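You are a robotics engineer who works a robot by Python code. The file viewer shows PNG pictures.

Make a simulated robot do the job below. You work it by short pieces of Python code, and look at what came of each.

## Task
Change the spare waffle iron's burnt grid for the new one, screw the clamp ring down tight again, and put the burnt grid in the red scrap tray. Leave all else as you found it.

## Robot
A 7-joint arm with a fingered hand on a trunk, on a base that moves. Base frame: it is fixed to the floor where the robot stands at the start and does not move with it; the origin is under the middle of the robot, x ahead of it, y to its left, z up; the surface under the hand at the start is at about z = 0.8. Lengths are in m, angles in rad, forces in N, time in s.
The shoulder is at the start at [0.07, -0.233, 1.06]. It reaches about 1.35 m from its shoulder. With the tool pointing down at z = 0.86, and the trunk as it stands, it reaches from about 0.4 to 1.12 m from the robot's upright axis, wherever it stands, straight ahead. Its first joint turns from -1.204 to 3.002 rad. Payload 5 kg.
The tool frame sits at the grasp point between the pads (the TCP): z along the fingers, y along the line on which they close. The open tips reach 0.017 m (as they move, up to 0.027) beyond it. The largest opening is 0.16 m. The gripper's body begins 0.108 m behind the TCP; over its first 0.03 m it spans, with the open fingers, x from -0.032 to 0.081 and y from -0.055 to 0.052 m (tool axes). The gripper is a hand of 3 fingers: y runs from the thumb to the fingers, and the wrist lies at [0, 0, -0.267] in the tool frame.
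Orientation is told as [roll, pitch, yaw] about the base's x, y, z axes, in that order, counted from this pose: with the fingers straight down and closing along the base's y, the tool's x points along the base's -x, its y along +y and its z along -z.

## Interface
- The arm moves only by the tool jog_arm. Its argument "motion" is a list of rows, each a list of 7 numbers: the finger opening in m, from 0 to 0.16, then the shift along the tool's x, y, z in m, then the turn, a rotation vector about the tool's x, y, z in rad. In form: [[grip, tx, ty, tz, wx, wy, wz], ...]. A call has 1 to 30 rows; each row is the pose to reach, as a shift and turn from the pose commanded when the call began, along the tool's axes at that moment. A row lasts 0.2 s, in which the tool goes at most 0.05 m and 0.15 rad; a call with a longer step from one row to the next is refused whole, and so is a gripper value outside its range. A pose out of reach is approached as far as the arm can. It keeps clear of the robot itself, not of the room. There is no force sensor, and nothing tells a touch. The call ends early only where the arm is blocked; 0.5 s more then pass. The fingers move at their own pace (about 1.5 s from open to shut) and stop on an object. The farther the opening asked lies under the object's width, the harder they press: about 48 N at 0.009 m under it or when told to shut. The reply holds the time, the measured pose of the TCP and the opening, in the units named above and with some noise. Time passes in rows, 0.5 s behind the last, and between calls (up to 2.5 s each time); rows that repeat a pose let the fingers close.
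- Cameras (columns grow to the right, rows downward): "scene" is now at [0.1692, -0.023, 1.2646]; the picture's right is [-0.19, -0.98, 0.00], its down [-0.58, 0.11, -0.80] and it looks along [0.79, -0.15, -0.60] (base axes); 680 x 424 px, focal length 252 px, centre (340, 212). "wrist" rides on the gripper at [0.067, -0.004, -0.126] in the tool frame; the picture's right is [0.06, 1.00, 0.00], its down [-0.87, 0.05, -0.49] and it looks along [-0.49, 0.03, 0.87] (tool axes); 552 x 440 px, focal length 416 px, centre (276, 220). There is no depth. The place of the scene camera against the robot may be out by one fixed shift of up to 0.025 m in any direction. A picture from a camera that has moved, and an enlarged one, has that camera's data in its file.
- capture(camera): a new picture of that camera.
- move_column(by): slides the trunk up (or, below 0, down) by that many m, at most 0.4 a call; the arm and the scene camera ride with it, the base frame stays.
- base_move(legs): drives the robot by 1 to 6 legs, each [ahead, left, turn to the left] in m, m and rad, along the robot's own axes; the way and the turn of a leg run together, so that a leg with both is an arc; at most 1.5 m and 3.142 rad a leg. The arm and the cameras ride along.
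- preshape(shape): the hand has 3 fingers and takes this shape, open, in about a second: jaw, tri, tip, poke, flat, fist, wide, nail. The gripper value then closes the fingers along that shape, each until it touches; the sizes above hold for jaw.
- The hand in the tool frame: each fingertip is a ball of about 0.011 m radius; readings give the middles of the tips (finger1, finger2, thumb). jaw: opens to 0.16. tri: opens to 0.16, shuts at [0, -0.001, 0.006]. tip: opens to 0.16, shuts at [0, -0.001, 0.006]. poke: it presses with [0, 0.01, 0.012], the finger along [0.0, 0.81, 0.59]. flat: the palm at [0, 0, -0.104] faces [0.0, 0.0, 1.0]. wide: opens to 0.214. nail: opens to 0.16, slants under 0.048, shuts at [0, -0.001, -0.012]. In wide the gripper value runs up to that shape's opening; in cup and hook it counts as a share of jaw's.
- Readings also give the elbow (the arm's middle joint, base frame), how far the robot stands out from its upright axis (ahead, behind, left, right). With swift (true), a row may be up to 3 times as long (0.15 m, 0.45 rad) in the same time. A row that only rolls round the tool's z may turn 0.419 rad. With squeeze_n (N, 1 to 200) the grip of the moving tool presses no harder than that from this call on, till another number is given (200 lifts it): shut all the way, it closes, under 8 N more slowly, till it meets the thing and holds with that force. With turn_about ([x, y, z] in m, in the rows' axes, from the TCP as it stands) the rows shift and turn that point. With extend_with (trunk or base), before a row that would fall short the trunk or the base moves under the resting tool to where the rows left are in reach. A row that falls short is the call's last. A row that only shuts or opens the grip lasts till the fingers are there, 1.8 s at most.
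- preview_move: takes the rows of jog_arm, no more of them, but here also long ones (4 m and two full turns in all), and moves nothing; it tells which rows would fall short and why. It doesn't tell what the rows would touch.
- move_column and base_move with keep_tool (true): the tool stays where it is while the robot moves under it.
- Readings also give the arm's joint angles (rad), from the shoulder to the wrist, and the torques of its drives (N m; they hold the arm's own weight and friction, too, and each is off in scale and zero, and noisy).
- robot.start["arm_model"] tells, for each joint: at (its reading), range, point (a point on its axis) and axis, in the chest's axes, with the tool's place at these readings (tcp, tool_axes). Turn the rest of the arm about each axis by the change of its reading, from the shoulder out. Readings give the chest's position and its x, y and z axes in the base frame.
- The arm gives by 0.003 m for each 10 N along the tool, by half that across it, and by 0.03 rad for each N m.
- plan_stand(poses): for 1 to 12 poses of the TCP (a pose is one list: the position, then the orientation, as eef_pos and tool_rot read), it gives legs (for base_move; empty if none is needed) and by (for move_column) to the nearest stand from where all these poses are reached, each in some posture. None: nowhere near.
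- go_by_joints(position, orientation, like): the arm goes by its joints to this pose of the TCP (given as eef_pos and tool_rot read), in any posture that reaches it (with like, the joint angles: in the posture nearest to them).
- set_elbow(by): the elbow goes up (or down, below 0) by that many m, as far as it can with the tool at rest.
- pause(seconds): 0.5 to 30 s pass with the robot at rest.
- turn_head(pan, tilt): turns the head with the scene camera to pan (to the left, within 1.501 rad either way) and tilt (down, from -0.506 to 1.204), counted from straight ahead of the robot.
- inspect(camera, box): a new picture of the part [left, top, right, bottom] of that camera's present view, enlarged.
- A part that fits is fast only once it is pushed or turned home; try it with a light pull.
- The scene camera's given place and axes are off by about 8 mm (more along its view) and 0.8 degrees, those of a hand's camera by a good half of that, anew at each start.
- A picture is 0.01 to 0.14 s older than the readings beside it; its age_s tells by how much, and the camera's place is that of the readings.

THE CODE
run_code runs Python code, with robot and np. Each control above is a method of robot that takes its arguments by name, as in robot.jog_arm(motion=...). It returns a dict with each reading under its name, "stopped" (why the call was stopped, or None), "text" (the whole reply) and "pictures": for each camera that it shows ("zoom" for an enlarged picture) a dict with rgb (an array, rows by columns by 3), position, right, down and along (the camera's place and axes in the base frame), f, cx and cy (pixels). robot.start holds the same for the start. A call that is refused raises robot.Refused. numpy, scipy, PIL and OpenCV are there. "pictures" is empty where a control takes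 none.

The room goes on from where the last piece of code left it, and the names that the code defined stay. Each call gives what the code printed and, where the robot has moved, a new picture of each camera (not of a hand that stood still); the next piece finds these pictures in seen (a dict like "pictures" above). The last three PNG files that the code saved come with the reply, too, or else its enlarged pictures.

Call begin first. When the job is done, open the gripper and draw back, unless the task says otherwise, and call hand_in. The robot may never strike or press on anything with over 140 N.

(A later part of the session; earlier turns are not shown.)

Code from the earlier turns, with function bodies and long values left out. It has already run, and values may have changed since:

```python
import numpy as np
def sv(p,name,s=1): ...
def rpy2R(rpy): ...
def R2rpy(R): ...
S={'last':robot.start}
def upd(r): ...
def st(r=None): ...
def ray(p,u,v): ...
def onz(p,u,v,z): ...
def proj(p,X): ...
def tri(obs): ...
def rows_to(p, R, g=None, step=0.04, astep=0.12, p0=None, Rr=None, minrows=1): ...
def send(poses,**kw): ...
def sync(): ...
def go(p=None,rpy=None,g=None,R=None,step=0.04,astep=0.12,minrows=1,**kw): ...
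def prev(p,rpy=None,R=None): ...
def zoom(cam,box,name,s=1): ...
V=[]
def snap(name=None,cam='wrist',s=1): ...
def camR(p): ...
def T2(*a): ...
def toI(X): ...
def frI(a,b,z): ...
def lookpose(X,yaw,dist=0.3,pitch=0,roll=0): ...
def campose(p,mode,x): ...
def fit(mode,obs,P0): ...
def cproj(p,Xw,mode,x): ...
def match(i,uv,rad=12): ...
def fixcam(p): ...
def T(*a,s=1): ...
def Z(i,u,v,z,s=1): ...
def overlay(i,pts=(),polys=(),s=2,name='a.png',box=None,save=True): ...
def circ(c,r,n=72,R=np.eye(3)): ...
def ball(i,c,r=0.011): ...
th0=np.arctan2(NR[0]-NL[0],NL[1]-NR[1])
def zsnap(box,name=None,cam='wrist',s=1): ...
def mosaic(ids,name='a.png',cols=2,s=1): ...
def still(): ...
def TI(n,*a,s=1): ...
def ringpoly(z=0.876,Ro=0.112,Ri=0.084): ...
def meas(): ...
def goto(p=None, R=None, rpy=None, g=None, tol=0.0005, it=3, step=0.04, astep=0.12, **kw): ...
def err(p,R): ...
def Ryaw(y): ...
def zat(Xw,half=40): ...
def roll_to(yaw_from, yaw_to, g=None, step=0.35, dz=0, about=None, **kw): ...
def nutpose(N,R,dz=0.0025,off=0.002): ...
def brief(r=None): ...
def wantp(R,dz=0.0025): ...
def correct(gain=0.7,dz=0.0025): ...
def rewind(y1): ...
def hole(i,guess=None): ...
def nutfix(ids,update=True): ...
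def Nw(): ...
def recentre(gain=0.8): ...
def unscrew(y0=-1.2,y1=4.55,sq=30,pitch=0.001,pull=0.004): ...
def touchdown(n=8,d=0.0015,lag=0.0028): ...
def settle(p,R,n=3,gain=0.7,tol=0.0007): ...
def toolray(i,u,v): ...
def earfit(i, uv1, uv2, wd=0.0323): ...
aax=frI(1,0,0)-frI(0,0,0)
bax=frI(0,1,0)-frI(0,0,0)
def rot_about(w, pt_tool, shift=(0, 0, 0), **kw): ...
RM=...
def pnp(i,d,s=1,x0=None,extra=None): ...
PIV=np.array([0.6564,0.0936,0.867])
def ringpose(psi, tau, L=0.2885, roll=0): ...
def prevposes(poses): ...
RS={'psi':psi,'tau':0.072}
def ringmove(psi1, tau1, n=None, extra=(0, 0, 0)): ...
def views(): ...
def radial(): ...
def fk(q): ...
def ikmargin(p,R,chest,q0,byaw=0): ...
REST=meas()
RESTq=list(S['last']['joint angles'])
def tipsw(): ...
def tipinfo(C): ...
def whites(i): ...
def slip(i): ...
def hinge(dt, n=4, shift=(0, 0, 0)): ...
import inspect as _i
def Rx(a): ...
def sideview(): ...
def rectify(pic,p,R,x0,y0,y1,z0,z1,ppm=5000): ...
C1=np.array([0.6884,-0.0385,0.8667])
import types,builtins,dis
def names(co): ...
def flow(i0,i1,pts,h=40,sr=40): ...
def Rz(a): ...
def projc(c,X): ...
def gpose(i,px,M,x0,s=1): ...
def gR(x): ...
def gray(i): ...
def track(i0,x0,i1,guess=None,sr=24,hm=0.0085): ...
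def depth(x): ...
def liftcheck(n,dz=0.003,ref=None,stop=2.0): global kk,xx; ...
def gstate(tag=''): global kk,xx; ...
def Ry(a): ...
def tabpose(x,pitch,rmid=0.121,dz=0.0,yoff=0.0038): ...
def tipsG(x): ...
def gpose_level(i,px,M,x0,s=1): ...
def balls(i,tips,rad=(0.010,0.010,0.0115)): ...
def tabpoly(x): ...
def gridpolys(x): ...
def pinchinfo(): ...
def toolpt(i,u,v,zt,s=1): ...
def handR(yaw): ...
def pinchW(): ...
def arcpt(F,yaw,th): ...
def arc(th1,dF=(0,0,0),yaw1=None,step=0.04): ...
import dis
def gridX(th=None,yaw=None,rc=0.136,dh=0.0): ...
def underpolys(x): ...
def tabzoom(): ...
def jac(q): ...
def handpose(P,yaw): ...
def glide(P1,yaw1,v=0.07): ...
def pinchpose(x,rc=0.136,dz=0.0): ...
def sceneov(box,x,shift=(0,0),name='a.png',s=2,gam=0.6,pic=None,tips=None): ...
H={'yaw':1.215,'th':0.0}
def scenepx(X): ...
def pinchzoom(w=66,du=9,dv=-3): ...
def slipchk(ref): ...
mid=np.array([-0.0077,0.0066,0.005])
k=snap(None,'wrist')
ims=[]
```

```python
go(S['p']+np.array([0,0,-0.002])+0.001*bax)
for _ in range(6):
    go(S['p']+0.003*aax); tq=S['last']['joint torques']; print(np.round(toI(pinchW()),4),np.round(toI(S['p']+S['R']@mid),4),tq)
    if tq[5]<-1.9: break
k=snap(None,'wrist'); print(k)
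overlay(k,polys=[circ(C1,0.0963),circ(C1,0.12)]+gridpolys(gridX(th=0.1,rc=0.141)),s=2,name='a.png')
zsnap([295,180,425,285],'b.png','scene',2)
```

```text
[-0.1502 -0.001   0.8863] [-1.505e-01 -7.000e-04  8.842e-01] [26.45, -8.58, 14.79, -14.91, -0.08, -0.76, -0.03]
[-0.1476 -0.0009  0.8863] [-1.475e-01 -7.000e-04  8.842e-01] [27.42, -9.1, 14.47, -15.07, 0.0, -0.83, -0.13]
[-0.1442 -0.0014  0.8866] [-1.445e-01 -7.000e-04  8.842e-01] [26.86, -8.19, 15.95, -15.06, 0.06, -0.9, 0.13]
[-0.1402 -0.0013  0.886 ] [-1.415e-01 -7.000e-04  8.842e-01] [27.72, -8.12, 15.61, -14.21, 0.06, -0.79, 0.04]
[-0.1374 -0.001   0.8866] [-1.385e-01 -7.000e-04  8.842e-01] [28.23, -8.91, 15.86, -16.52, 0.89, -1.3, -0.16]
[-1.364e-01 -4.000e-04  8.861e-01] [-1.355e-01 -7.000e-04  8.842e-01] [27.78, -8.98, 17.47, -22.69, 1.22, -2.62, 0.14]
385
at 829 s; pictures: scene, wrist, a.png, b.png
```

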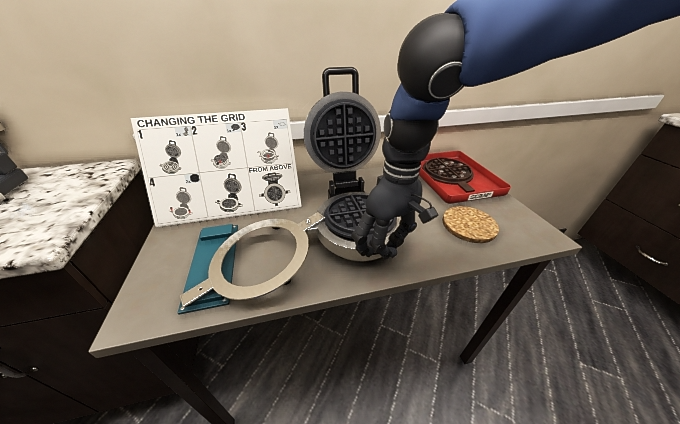

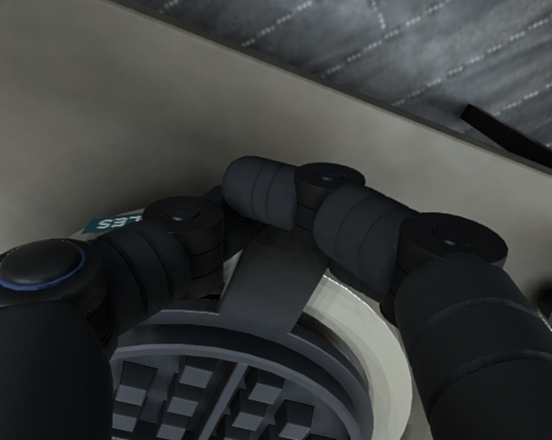

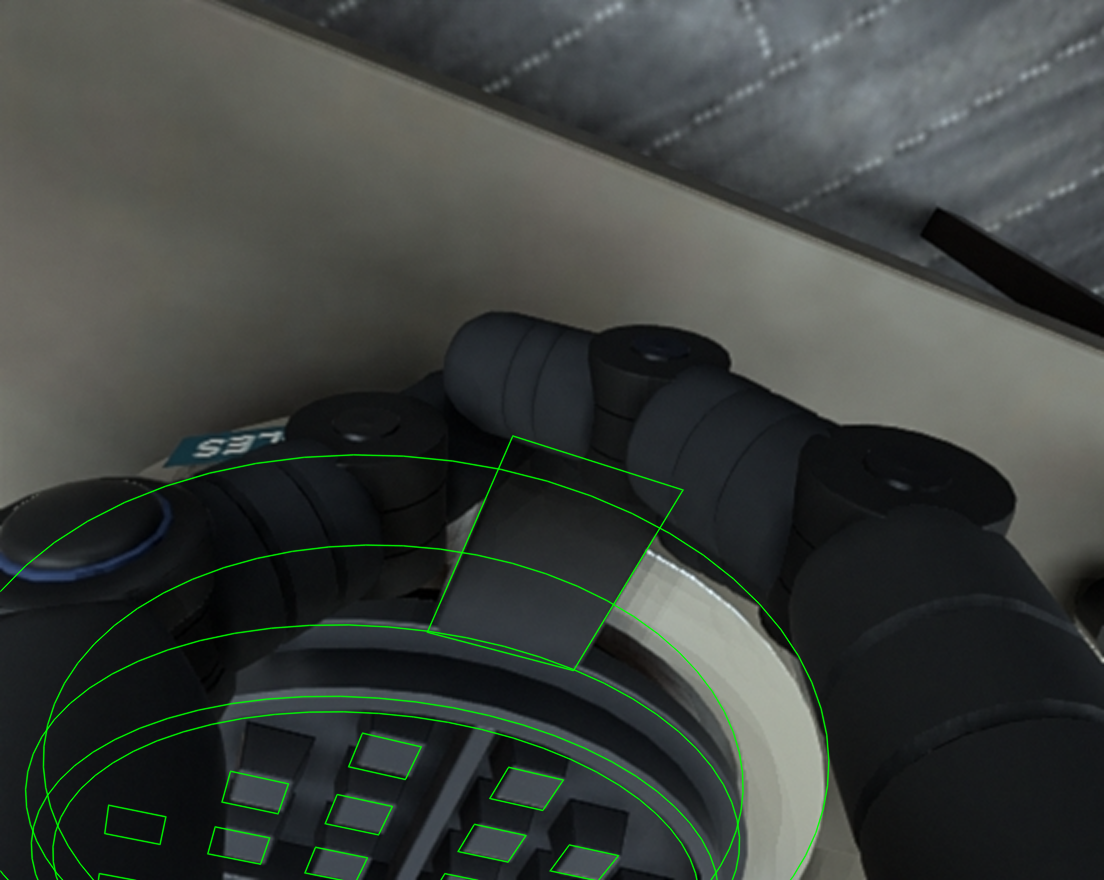

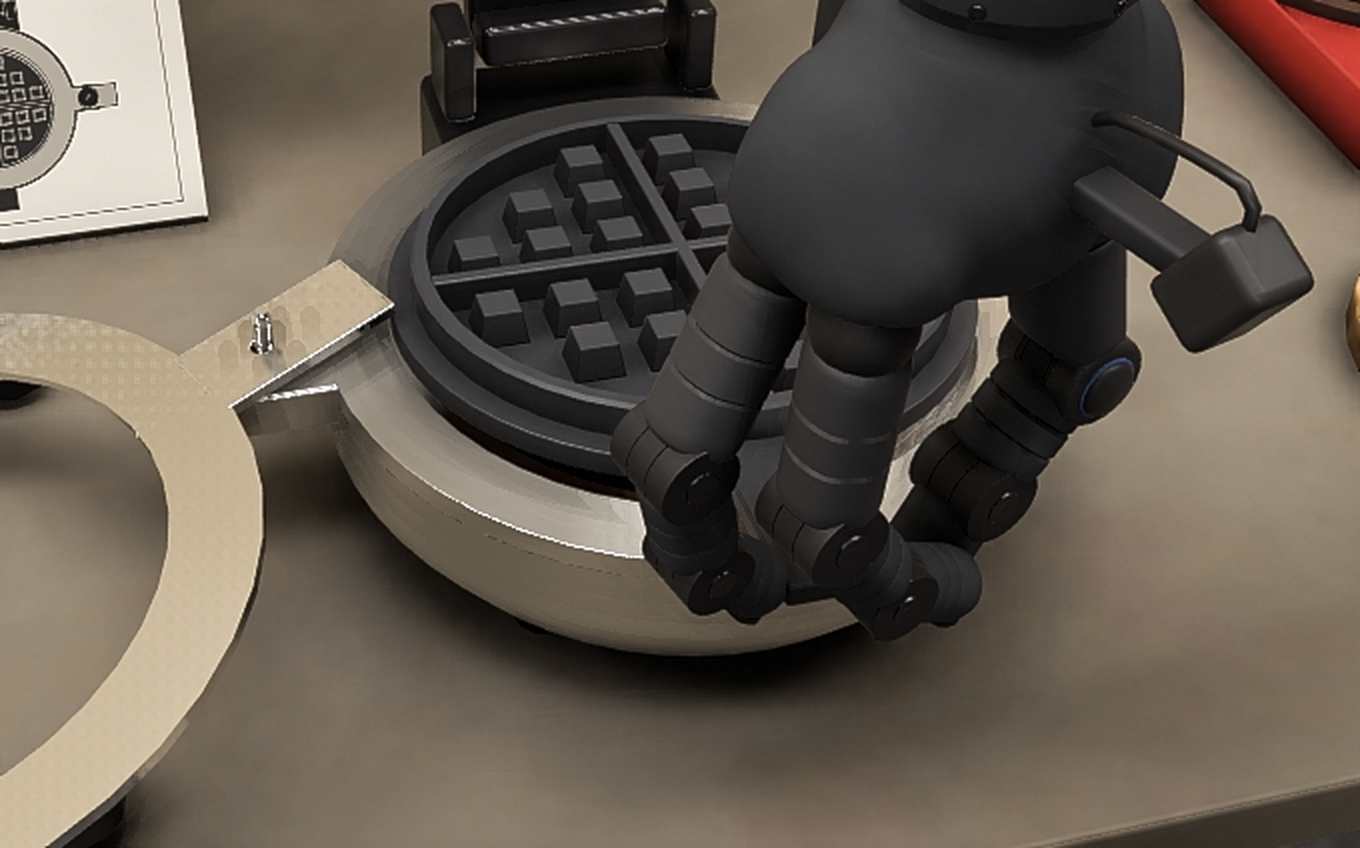

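```python
go(S['p']-0.003*aax); brief()
for _ in range(10):
    go(S['p']+np.array([0,0,-0.003])-0.00015*aax); tq=S['last']['joint torques']; print(np.round(toI(pinchW()),4),np.round(toI(S['p']+S['R']@mid),4),tq)
    if tq[0]<23.5 or (S['p']+S['R']@mid)[2]<0.860: break
k=snap(None,'wrist'); print(k)
overlay(k,polys=[circ(C1,0.0963),circ(C1,0.12)]+gridpolys(gridX(th=0.0,rc=0.141)),s=2,name='a.png')
zsnap([295,180,425,285],'b.png','scene',2)
```

```text
t 829.3 pos [0.5544, -0.0817, 0.8902] rot [0.027, -0.013, 0.553] op 0.0141 q7 1.178 tq [28.32, -8.79, 16.23, -15.85, 0.78, -1.08, -0.1] 
[-0.1377 -0.0013  0.8833] [-1.387e-01 -7.000e-04  8.812e-01] [27.87, -8.7, 16.63, -15.31, 0.31, -1.07, 0.01]
[-1.380e-01 -5.000e-04  8.801e-01] [-1.388e-01 -7.000e-04  8.782e-01] [28.1, -9.01, 16.24, -15.42, 0.16, -1.01, -0.12]
[-0.1388 -0.001   0.8777] [-1.390e-01 -7.000e-04  8.752e-01] [27.67, -8.19, 15.32, -13.96, 0.37, -1.03, -0.06]
[-0.1386 -0.0012  0.8756] [-1.391e-01 -7.000e-04  8.722e-01] [26.87, -8.78, 15.52, -14.78, 0.09, -0.82, -0.01]
[-1.403e-01  3.000e-04  8.725e-01] [-1.393e-01 -7.000e-04  8.692e-01] [27.82, -8.4, 14.91, -11.14, 0.14, -0.37, -0.16]
[-0.1396 -0.0019  0.8683] [-1.394e-01 -7.000e-04  8.662e-01] [27.75, -8.59, 15.08, -13.07, 0.06, -0.42, -0.07]
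[-1.403e-01 -7.000e-04  8.673e-01] [-1.396e-01 -7.000e-04  8.632e-01] [27.5, -7.85, 14.83, -12.26, -0.16, -0.58, -0.08]
[-1.401e-01 -8.000e-04  8.668e-01] [-1.397e-01 -7.000e-04  8.602e-01] [25.6, -8.62, 12.98, -13.93, 0.5, -1.27, -0.01]
[-0.1389 -0.0023  0.8658] [-1.399e-01 -7.000e-04  8.572e-01] [21.54, -9.84, 10.23, -11.02, 0.75, -0.64, 0.06]
387
at 834 s; pictures: scene, wrist, a.png, b.png
```

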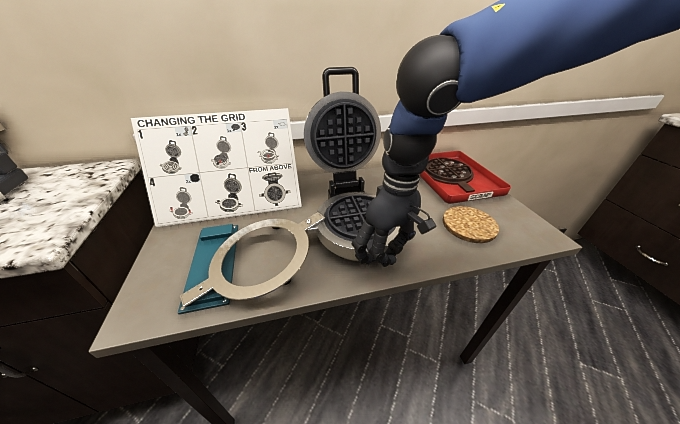

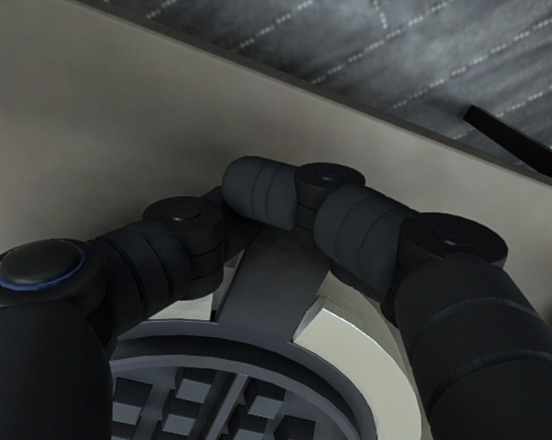

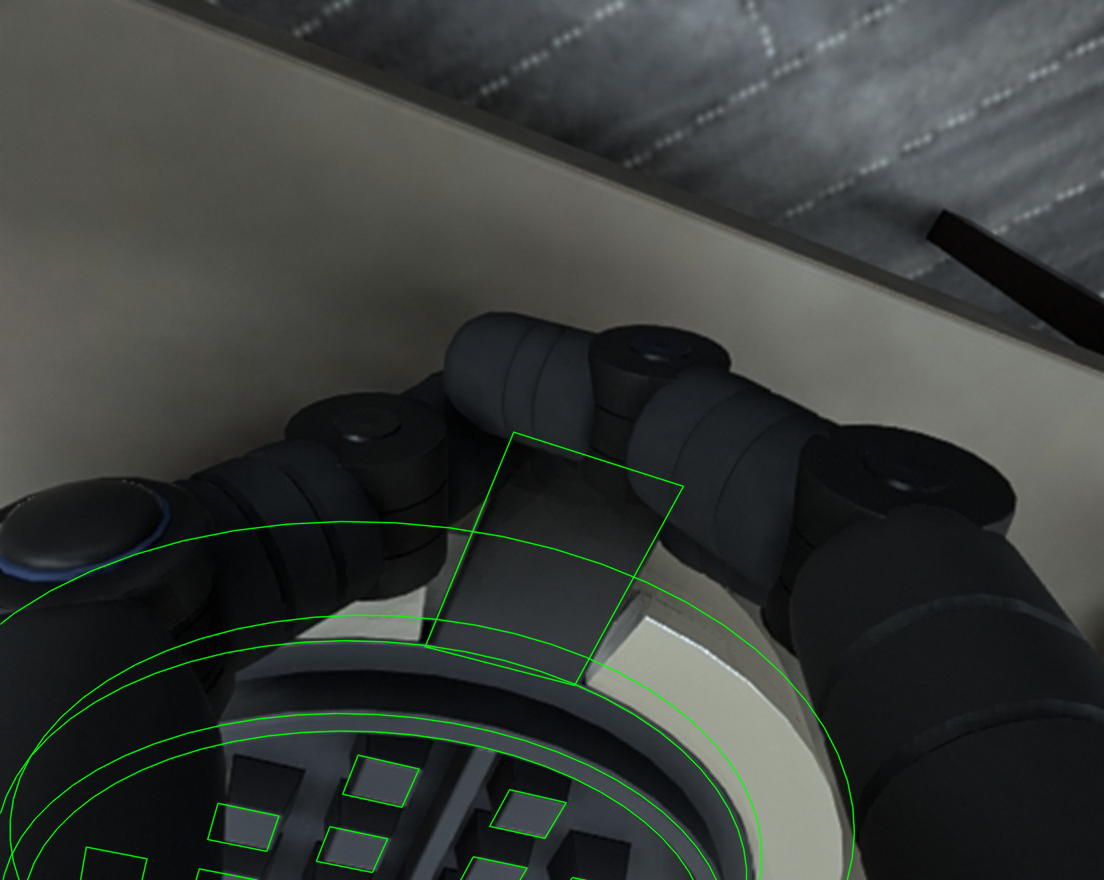

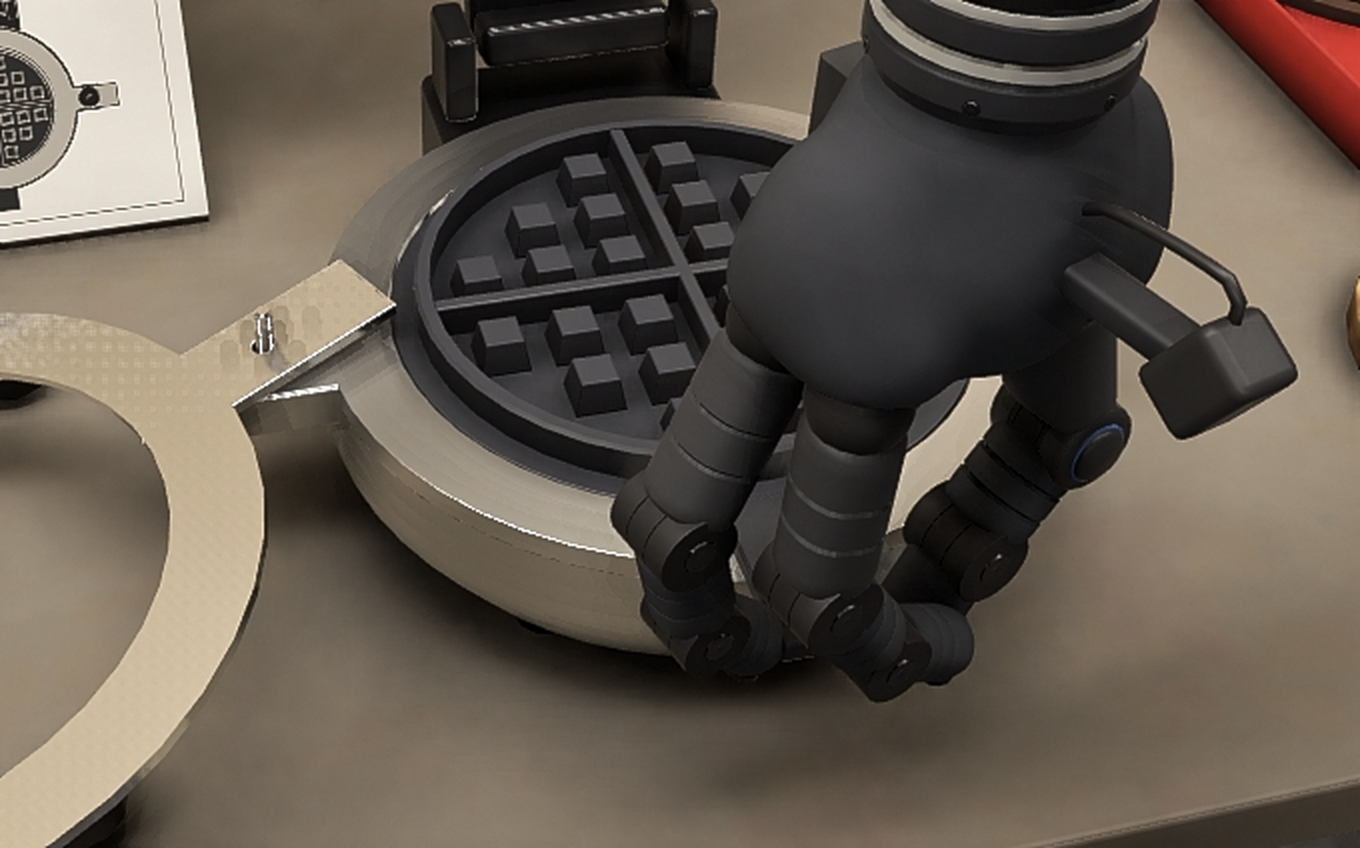

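```python
go(S['p']+np.array([0,0,0.005])); brief()
go(g=0.048,minrows=3,squeeze_n=200); brief()
go(S['p']-0.01*aax+np.array([0,0,0.01]),step=0.01)
go(S['p']+np.array([0,0,0.06]),g=0.1)
goto(frI(-0.01,0,0.95),Ryaw(th0),it=2,g=0.16); brief()
ka=snap(None,'wrist'); print(ka)
xS=np.array([*C1[:2],0.8795,0,0,0.2445])
overlay(ka,polys=gridpolys(xS),s=2,name='a.png')
goto(frI(-0.01,0,0.95),Ryaw(th0-1.5),it=2); brief()
kb=snap(None,'wrist'); print(kb)
overlay(kb,polys=gridpolys(xS),s=2,name='b.png')
```

```text
t 834.7 pos [0.5532, -0.0834, 0.8701] rot [0.03, -0.016, 0.552] op 0.0143 q7 1.185 tq [25.67, -9.59, 15.19, -12.82, 0.0, -0.83, 0.03] 
t 836.4 pos [0.5528, -0.0828, 0.8693] rot [0.03, -0.014, 0.552] op 0.0491 q7 1.185 tq [26.73, -7.94, 14.12, -12.1, -0.07, -0.65, -0.12] 
t 841.3 pos [0.679, -0.042, 0.9519] rot [0.003, -0.005, 0.248] op 0.1601 q7 1.278 tq [30.38, -5.46, 15.89, -16.61, -0.13, -0.74, -0.07] 
389
t 845.1 pos [0.6796, -0.0385, 0.9501] rot [-0.006, 0.001, -1.253] op 0.1601 q7 2.744 tq [30.71, -6.39, 16.6, -14.83, -0.08, -0.73, -0.04] 
390
at 845 s; pictures: scene, wrist, a.png, b.png
```

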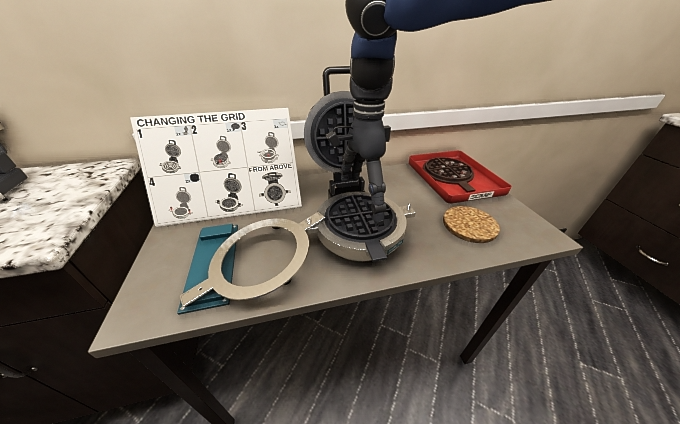

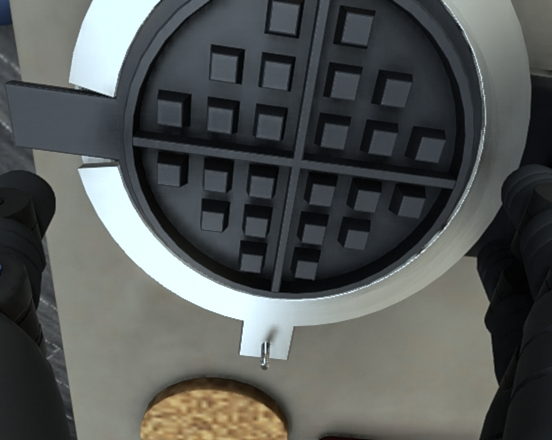

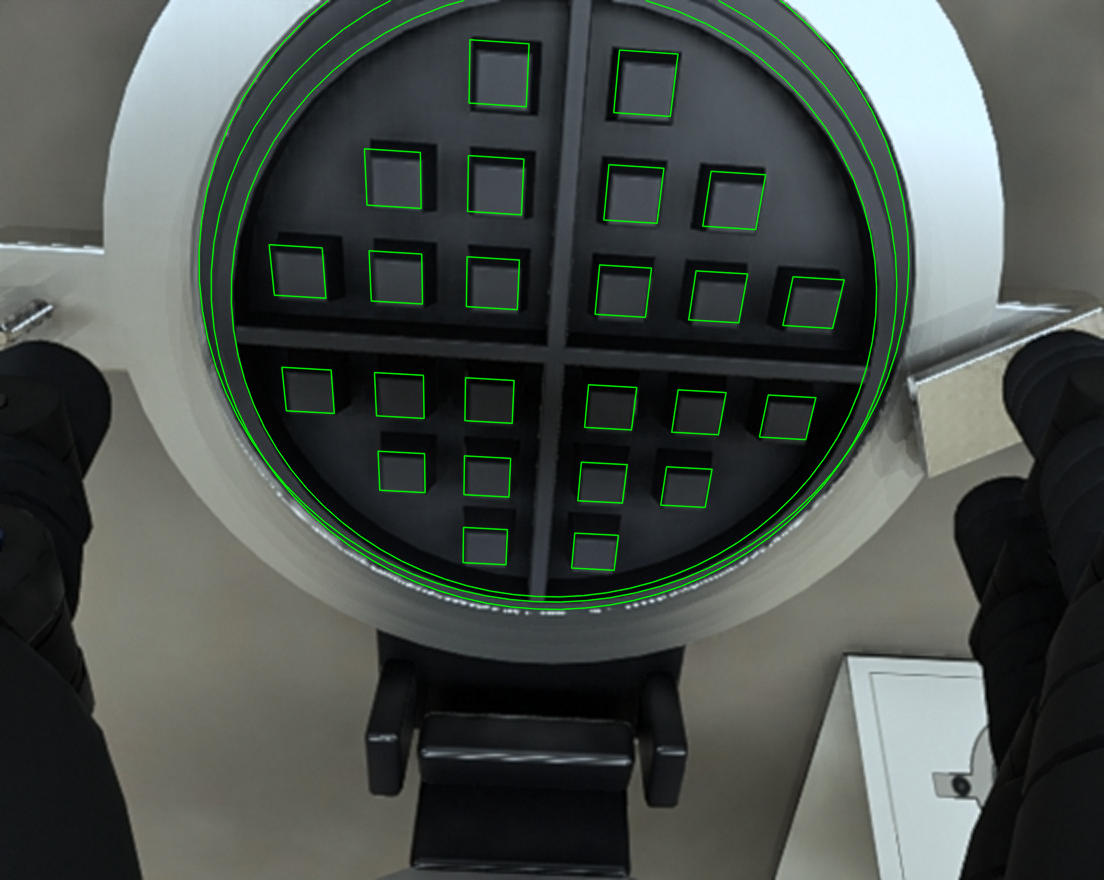

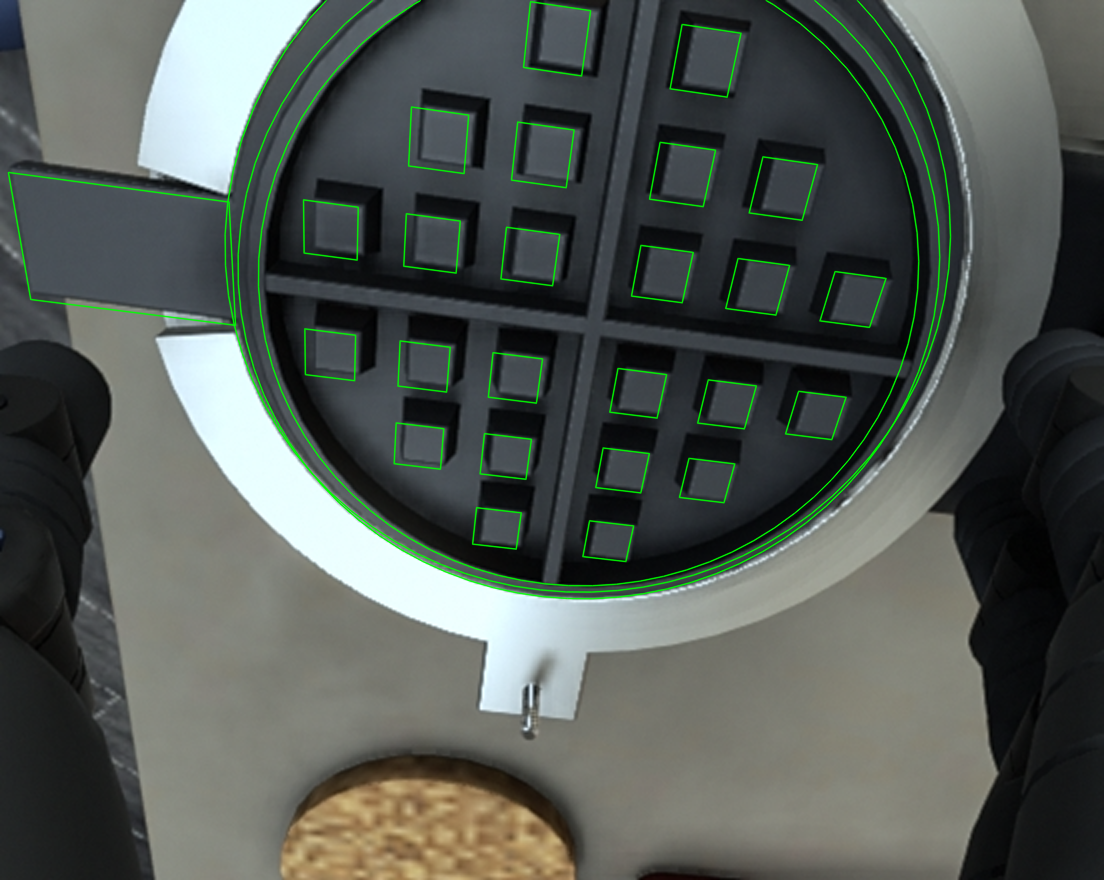

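```python
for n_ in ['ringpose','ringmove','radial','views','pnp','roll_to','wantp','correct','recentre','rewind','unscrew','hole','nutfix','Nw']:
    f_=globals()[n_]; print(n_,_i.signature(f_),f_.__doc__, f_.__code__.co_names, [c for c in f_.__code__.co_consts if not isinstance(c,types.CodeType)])
print(REST,RESTq,RS,PIV,RM)
o_=ringpose(RS['psi'],RS['tau']); print(o_[0],R2rpy(o_[1]))
o_=ringpose(0,0); print(o_[0],R2rpy(o_[1]),toI(o_[0]))
```

```text
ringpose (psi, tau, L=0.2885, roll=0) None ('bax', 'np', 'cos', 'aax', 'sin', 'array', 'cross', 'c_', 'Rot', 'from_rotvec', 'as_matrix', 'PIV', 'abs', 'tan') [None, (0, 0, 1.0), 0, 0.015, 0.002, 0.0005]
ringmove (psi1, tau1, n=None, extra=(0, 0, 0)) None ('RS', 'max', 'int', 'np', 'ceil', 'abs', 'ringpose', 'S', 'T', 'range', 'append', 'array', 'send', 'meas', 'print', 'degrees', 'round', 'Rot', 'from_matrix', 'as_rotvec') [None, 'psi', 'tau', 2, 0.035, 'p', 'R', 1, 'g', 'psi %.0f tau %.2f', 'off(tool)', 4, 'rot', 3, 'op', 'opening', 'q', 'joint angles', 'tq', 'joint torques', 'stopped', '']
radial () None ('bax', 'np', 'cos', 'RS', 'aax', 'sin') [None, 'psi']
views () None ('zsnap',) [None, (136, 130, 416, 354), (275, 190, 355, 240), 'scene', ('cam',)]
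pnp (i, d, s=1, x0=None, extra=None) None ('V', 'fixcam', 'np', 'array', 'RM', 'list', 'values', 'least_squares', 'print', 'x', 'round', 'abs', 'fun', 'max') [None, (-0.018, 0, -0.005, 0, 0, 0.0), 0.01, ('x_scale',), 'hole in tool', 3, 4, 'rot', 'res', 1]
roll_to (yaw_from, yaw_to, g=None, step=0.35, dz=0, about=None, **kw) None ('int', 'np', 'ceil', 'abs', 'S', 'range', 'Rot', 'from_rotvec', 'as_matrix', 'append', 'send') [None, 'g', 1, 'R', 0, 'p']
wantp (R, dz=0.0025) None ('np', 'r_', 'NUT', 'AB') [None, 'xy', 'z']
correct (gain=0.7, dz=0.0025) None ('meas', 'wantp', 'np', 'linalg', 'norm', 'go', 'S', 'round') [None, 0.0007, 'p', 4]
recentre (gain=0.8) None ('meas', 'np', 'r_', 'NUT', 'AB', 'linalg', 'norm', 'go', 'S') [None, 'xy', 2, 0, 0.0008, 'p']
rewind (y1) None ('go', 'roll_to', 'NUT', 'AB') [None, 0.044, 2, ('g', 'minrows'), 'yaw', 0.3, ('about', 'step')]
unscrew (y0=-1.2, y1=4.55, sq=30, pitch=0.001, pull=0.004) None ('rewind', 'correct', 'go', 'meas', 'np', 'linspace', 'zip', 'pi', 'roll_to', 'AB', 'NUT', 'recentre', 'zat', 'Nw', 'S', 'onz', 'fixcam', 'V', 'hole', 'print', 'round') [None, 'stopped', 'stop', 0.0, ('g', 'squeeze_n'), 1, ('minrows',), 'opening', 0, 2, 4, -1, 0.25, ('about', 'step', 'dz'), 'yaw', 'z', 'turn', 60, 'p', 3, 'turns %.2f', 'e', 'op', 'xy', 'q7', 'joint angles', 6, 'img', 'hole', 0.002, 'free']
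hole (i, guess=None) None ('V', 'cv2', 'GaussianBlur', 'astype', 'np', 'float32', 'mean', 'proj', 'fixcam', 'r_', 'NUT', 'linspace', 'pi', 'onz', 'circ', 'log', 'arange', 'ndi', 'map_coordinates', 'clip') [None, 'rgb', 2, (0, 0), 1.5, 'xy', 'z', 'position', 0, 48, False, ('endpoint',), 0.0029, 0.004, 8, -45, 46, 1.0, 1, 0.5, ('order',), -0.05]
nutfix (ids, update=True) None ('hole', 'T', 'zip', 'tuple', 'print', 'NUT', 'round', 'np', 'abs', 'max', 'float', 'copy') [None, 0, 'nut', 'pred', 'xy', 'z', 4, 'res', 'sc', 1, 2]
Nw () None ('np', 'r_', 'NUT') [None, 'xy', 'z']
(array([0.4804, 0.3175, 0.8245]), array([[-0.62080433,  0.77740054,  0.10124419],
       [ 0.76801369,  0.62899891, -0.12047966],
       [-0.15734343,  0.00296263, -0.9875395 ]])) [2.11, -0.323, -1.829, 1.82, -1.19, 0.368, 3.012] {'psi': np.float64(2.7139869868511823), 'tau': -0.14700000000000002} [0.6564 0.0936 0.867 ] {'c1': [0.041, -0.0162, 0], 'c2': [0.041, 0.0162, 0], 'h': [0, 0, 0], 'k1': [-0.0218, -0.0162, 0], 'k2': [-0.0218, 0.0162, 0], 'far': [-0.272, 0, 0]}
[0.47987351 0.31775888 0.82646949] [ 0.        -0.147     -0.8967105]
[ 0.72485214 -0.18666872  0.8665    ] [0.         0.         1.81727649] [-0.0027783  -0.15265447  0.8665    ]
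at 845 s; pictures: none, as the robot has not moved
```

```python
def brief_dis(f):
    out=[]
    for x in dis.get_instructions(f):
        if x.opname in('RESUME','PUSH_NULL','POP_TOP','CACHE'): continue
        out.append((x.argrepr or x.opname).replace(' + NULL|self','').replace(' + NULL','') if not x.opname.startswith(('STORE','CALL','BUILD')) else ('=>'+x.argrepr+';' if x.opname.startswith('STORE') else x.opname[:1]+str(x.arg)))
    print(f.__name__,':',' '.join(out))
for f_ in [ringpose,ringmove,radial,views,pnp,goto,settle]: brief_dis(f_)
```

```text
ringpose : bax UNARY_NEGATIVE np cos psi C1 * aax np sin psi C1 * - =>h; np array B0 (0, 0, 1.0) LIST_EXTEND C1 =>z; h np cos tau C1 * z np sin tau C1 * + =>u, z; np cos tau C1 * h np sin tau C1 * - UNARY_NEGATIVE =>zt; np cross zt, u C2 =>y; np c_ u, y zt B3 BINARY_SUBSCR Rot from_rotvec roll 0 0 B3 C1 as_matrix C0 @ =>R; PIV 0 0 0.015 abs np tan tau C1 C1 * B3 + R np array L 0.002 0.0005 B3 C1 @ + R B2 RETURN_VALUE
ringmove : RS 'psi' BINARY_SUBSCR RS 'tau' BINARY_SUBSCR =>t0, ps0; n COPY TO_BOOL to L1 max 2 int np ceil max abs psi1, ps0 - C1 abs tau1, t0 - C1 C2 0.035 / C1 C1 C2 =>n; ringpose ps0, t0 C2 UNPACK_SEQUENCE =>p0, Ra; B0 =>poses; S 'p' BINARY_SUBSCR p0 - =>dp, Ra; T S 'R' BINARY_SUBSCR @ =>dR; range 1 n 1 + C2 GET_ITER to L3 =>k; k, n / =>f; ringpose ps0, psi1 ps0 - f * + t0, tau1 t0 - f * + C2 UNPACK_SEQUENCE =>p, Rb; poses append p, dp + np array extra C1 f * + Rb, dR @ S 'g' BINARY_SUBSCR B3 C1 to L2 END_FOR send poses C1 =>r, psi1; tau1 SWAP RS 'psi' =>; RS 'tau' =>; ringpose psi1, tau1 C2 UNPACK_SEQUENCE =>p, Rb; meas C0 UNPACK_SEQUENCE =>pm; =>Rm; print 'psi %.0f tau %.2f' np degrees psi1 C1 tau1 B2 % 'off(tool)' Rb T pm p - @ round 4 C1 'rot' Rot from_matrix Rb T Rm @ C1 as_rotvec C0 round 3 C1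 'op' r 'opening' BINARY_SUBSCR 'q' r 'joint angles' BINARY_SUBSCR 'tq' r 'joint torques' BINARY_SUBSCR 3 None BINARY_SLICE r 'stopped' BINARY_SUBSCR COPY TO_BOOL to L4 '' C12 r RETURN_VALUE
radial : bax UNARY_NEGATIVE np cos RS 'psi' BINARY_SUBSCR C1 * aax np sin RS 'psi' BINARY_SUBSCR C1 * - RETURN_VALUE
views : zsnap B0 (136, 130, 416, 354) LIST_EXTEND C1 zsnap B0 (275, 190, 355, 240) LIST_EXTEND 'scene' ('cam',) C2 B2 RETURN_VALUE
pnp : P p q uv V i BINARY_SUBSCR =>p; fixcam p C1 =>q; np array d GET_ITER k SWAP B0 SWAP GET_ITER to L2 =>k; RM k BINARY_SUBSCR LIST_APPEND to L1 END_FOR SWAP =>k; C1 =>P; np array list d values C0 C1 C1 s / =>uv; P p q uv B4 <code object f at 0x7f4869999110, file "code55", line 7> MAKE_FUNCTION closure =>f; least_squares f, x0 to L3 np array B0 (-0.018, 0, -0.005, 0, 0, 0.0) LIST_EXTEND C1 to L4 x0 0.01 ('x_scale',) C3 =>so; print 'hole in tool' so x None 3 BINARY_SLICE round 4 C1 'rot' so x 3 None BINARY_SLICE round 3 C1 'res' np abs so fun C1 max C0 round 1 C1 C6 so x RETURN_VALUE SWAP SWAP =>k; RERAISE
goto : meas C0 UNPACK_SEQUENCE =>pm, Rm; p to L1 pm to L2 np array p float C2 =>p; R to L5 rpy to L3 Rm to L4 rpy2R rpy C1 =>R; range it C1 GET_ITER to L10 =>k; sync C0 go p B1 R, g step, astep ('R', 'g', 'step', 'astep') B4 kw DICT_MERGE C1 =>r; r 'stopped' BINARY_SUBSCR TO_BOOL to L7 r SWAP RETURN_VALUE meas C0 UNPACK_SEQUENCE =>pm, Rm; np linalg norm pm, p - C1 tol bool(<) to L8 to L6 np linalg norm Rot from_matrix Rm T R @ C1 as_rotvec C0 C1 0.003 bool(<) to L9 to L6 r RETURN_VALUE END_FOR r RETURN_VALUE
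settle : range n C1 GET_ITER to L3 =>k; meas C0 UNPACK_SEQUENCE =>pm, Rm; p, pm - =>e; Rot from_matrix R, Rm T @ C1 as_rotvec C0 =>w; np linalg norm e C1 tol bool(<) to L2 np linalg norm w C1 0.004 bool(<) to L2 to L4 go S 'p' BINARY_SUBSCR gain, e * + Rot from_rotvec gain, w * C1 as_matrix C0 S 'R' BINARY_SUBSCR @ 2 ('R', 'minrows') C3 to L1 END_FOR err p, R C2 RETURN_VALUE
at 845 s; pictures: none, as the robot has not moved
```

```python
goto(np.array([0.60,0.08,0.97]),Ryaw(-0.9),it=1,g=0.16); brief()
upd(robot.preshape(shape='nail')); S['g']=0.16
pR,RR=REST
goto(pR+np.array([0,0,0.09]),RR,it=1,g=0.047); st()
goto(pR-RR[:,2]*0.025,RR,it=3,g=0.047,step=0.02); st(); print(S['last']['fingertips'])
ka=zsnap([136,110,416,334],'a.png','wrist',2); print(ka)
zsnap([150,255,260,335],'b.png','scene',1)
```

```text
t 846.3 pos [0.6016, 0.0798, 0.9736] rot [0.003, 0.001, -0.907] op 0.1601 q7 2.662 tq [29.02, -1.47, 15.52, -16.77, -0.03, -0.62, -0.02] 
t 849.1 pos [0.4782, 0.3165, 0.9109] rot [-0.004, -0.159, -0.888] open 0.0527 stop None 
  q [2.204, -0.279, -1.738, 1.806, -1.251, 0.483, 2.967] tq [25.12, 10.94, 15.3, -16.27, -0.89, -0.79, 0.03] elbow [0.501, -0.0434, 1.4189]
t 851.9 pos [0.4774, 0.3192, 0.8498] rot [0.002, -0.163, -0.897] open 0.0481 stop None 
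  q [2.142, -0.318, -1.798, 1.817, -1.21, 0.403, 3.014] tq [25.59, 9.91, 15.16, -14.67, -1.12, -0.62, -0.04] elbow [0.5145, -0.0194, 1.3836]
[[0.0149, 0.034, -0.0124], [-0.0148, 0.0341, -0.0113], [0.0001, -0.0361, -0.0125]]
391
at 852 s; pictures: scene, wrist, a.png, b.png
```

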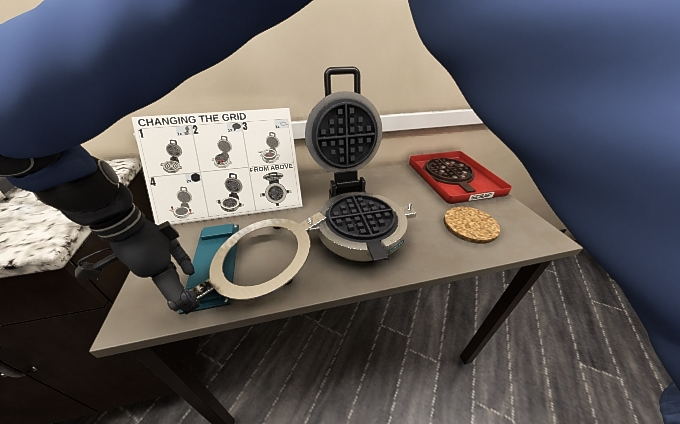

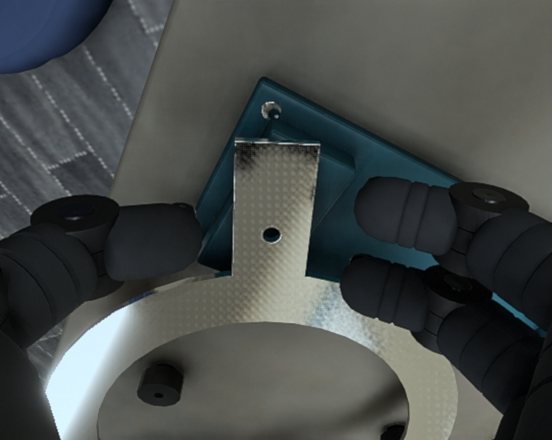

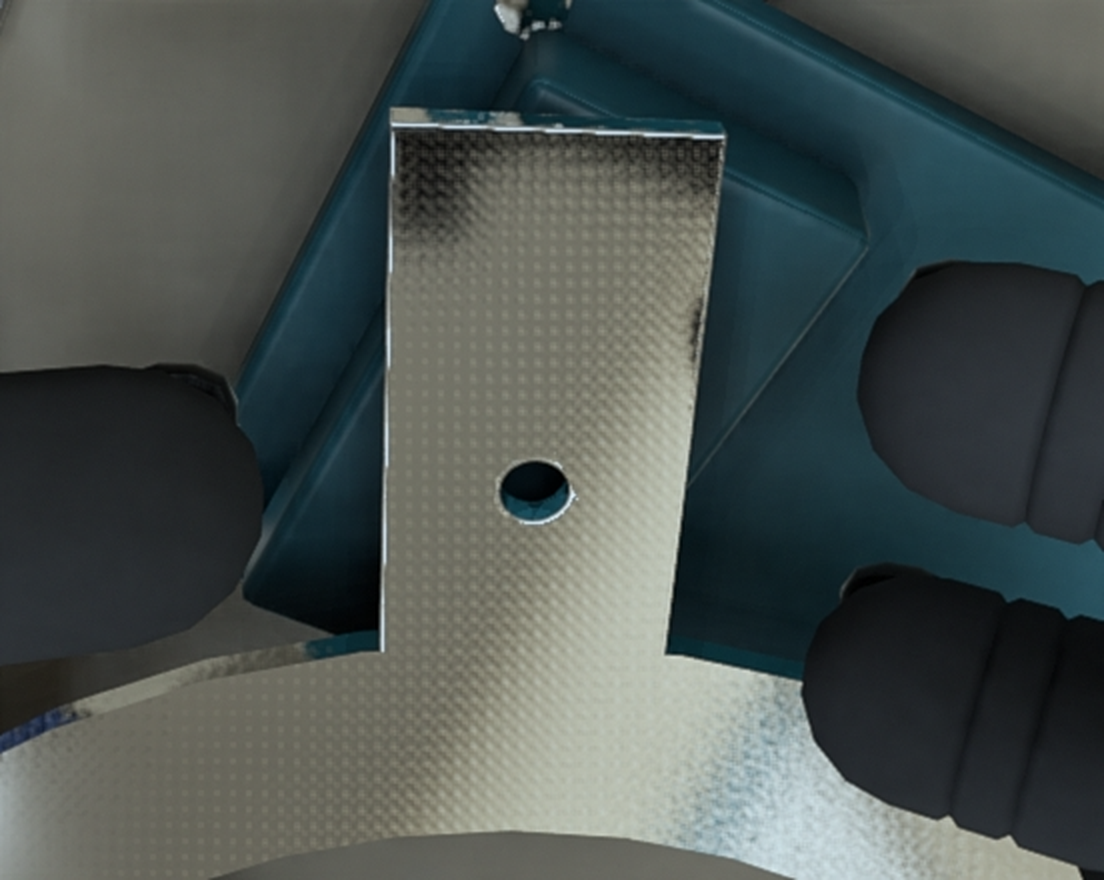

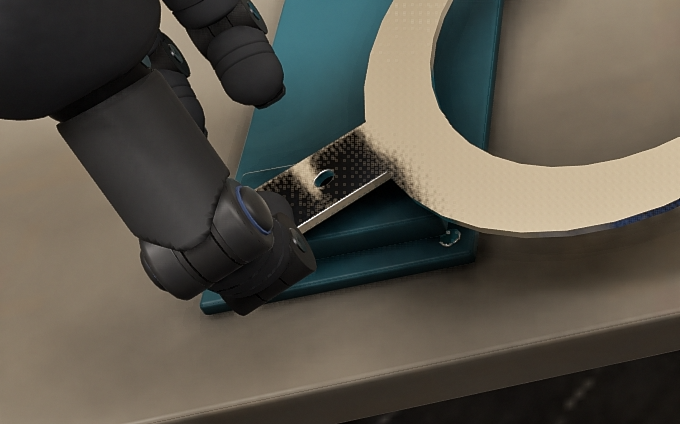

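```python
e_=pnp(391,dict(c1=(391,127),c2=(724,138),h=(536,492),k1=(383,651),k2=(666,653)),2,x0=np.array([-0.0165,0,0.017,0,0,0]))
pm,Rm=meas()
want=np.array([-0.0165,-0.0015,-0.0085])
d_=e_[:3]-want; print(d_, pm+Rm@d_, pR)
go(S['p']+Rm@(d_-np.array([0,0,0.006])),step=0.008); brief()
ka=zsnap([136,110,416,334],'a.png','wrist',2); print(ka)
```

```text
hole in tool [-0.0173 -0.0007  0.0231] rot [ 0.071  0.018 -0.   ] res 0.9
[-0.00078844  0.00078153  0.03156324] [0.48174128 0.3151166  0.81878468] [0.4804 0.3175 0.8245]
t 853.1 pos [0.4807, 0.3174, 0.8263] rot [0.005, -0.158, -0.898] op 0.0481 q7 3.018 tq [25.89, 9.56, 15.74, -13.55, -1.01, -0.72, -0.02] 
393
at 853 s; pictures: scene, wrist, a.png
```

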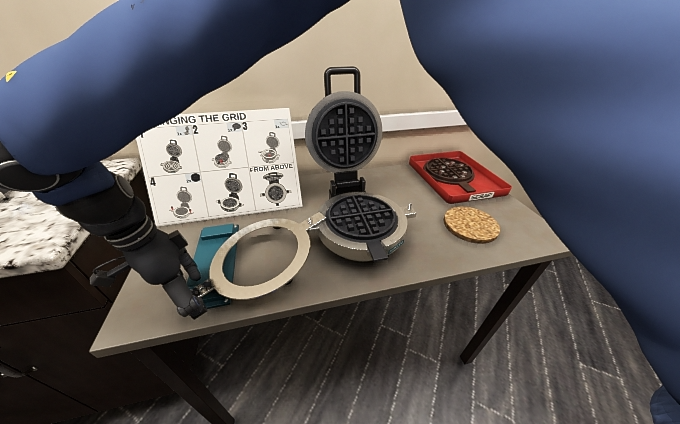

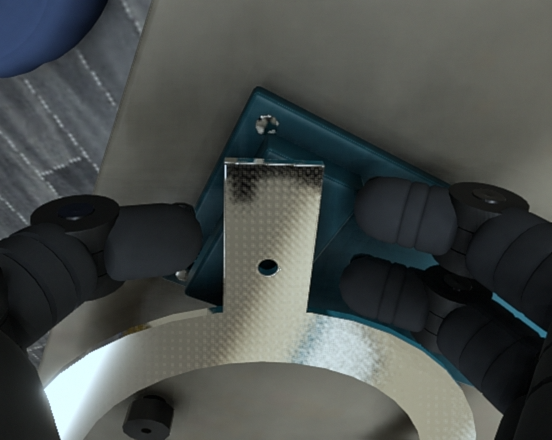

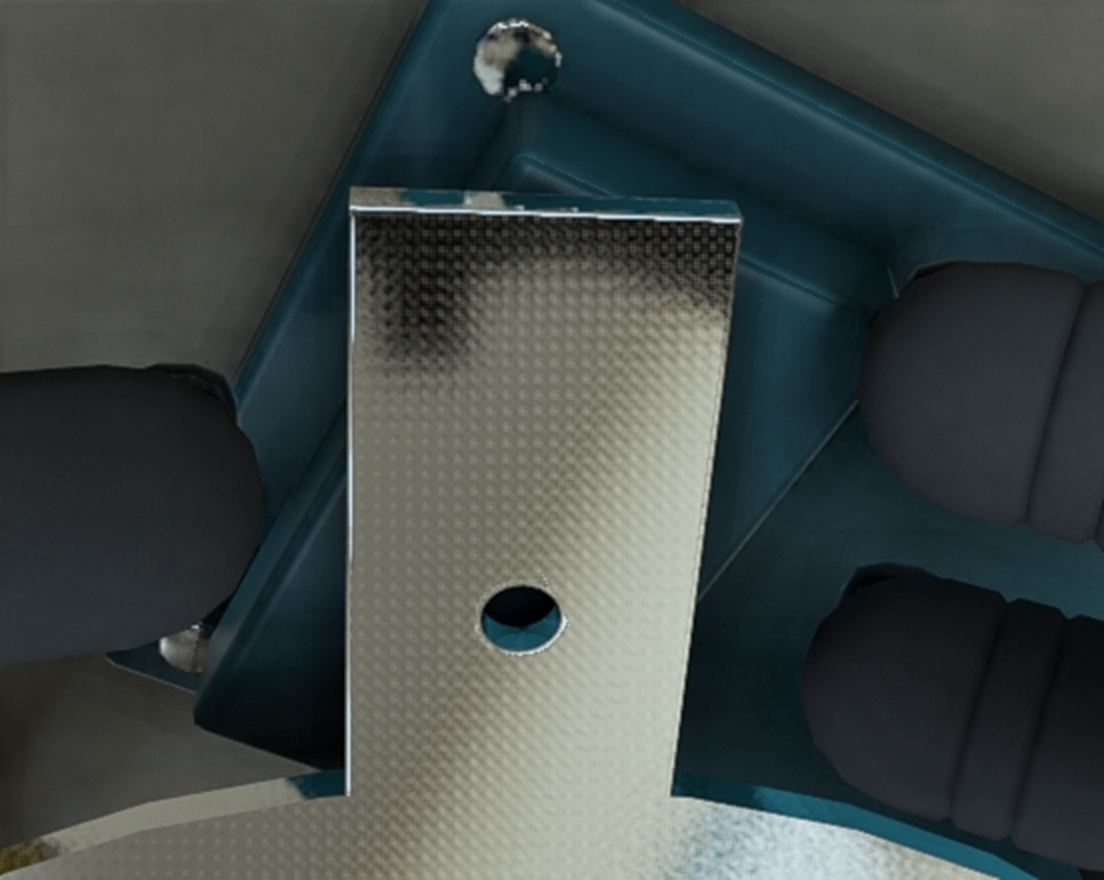

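```python
e_=pnp(393,dict(c1=(351,210),c2=(741,221),h=(522,620),k1=(348,795),k2=(673,795)),2,x0=np.array([-0.0165,0,0.0,0,0,0]))
pm,Rm=meas(); print(pm+Rm@e_[:3])
# earlier zoomed wrist views of the held ring
cand=[i_ for i_ in range(120,258) if V[i_]['cam']=='wrist' and V[i_]['f']>600]
for i_ in cand:
    v_=V[i_]; print(i_,np.round(v_['position'],3),round(v_['f']),[k_ for k_ in v_ if k_ not in('rgb','position','right','down','along','f','cx','cy','cam')] if i_==cand[0] else '')
```

```text
hole in tool [-0.0159 -0.0017 -0.0029] rot [0.072 0.011 0.   ] res 1.4
[0.48884494 0.30438066 0.83164878]
123 [ 0.699 -0.125  1.041] 1077 ['age_s', 'eef', 'Rt', 'cmd', 'q']
124 [ 0.741 -0.252  1.043] 1077 
126 [ 0.736 -0.243  1.018] 1077 
130 [ 0.736 -0.243  1.018] 1077 
134 [ 0.736 -0.244  1.02 ] 1077 
135 [ 0.736 -0.245  1.023] 1077 
137 [ 0.736 -0.247  1.022] 1077 
139 [ 0.736 -0.25   1.022] 1077 
141 [ 0.736 -0.25   1.022] 817 
142 [ 0.734 -0.243  1.02 ] 817 
144 [ 0.737 -0.243  1.016] 817 
145 [ 0.737 -0.241  1.018] 817 
146 [ 0.737 -0.243  1.02 ] 817 
148 [ 0.738 -0.245  1.019] 817 
150 [ 0.738 -0.248  1.022] 817 
152 [ 0.739 -0.248  1.021] 817 
154 [ 0.739 -0.248  1.021] 817 
156 [ 0.738 -0.246  1.021] 817 
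158 [ 0.738 -0.249  1.018] 817 
160 [ 0.739 -0.254  1.017] 817 
162 [ 0.74  -0.258  1.014] 817 
164 [ 0.737 -0.244  1.019] 817 
165 [ 0.738 -0.239  1.025] 817 
167 [ 0.735 -0.226  1.052] 817 
169 [ 0.731 -0.208  1.086] 817 
171 [ 0.654 -0.216  1.086] 817 
173 [ 0.575 -0.205  1.086] 817 
175 [ 0.497 -0.173  1.084] 817 
177 [ 0.434 -0.128  1.079] 817 
179 [ 0.378 -0.065  1.069] 817 
181 [ 0.335 -0.002  1.039] 817 
183 [0.302 0.114 0.988] 817 
185 [0.319 0.199 0.991] 817 
187 [0.356 0.279 0.99 ] 817 
189 [0.401 0.339 0.988] 817 
191 [0.43  0.374 0.979] 817 
193 [0.425 0.377 0.958] 817 
195 [0.425 0.381 0.944] 817 
197 [0.423 0.382 0.939] 817 
200 [0.424 0.382 0.938] 817 
205 [0.667 0.044 1.134] 1907 
230 [ 0.61  -0.108  1.021] 1077 
231 [ 0.496 -0.114  1.022] 1077 
234 [ 0.499 -0.114  0.984] 817 
236 [ 0.499 -0.116  0.984] 817 
238 [ 0.503 -0.114  0.992] 817
at 853 s; pictures: none, as the robot has not moved
```

```python
go(S['p']+Rm@np.array([0.0005,0,0.0052]),step=0.003); brief()
ka=zsnap([136,130,416,354]); print(ka)
mosaic([191,195,197,200,ka,167],'a.png',cols=3)
```

```text
t 853.9 pos [0.4801, 0.318, 0.8226] rot [0.009, -0.154, -0.896] op 0.0481 q7 3.021 tq [23.89, 8.02, 15.51, -10.68, -0.8, -0.6, 0.06] 
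394
at 854 s; pictures: scene, wrist, a.png
```

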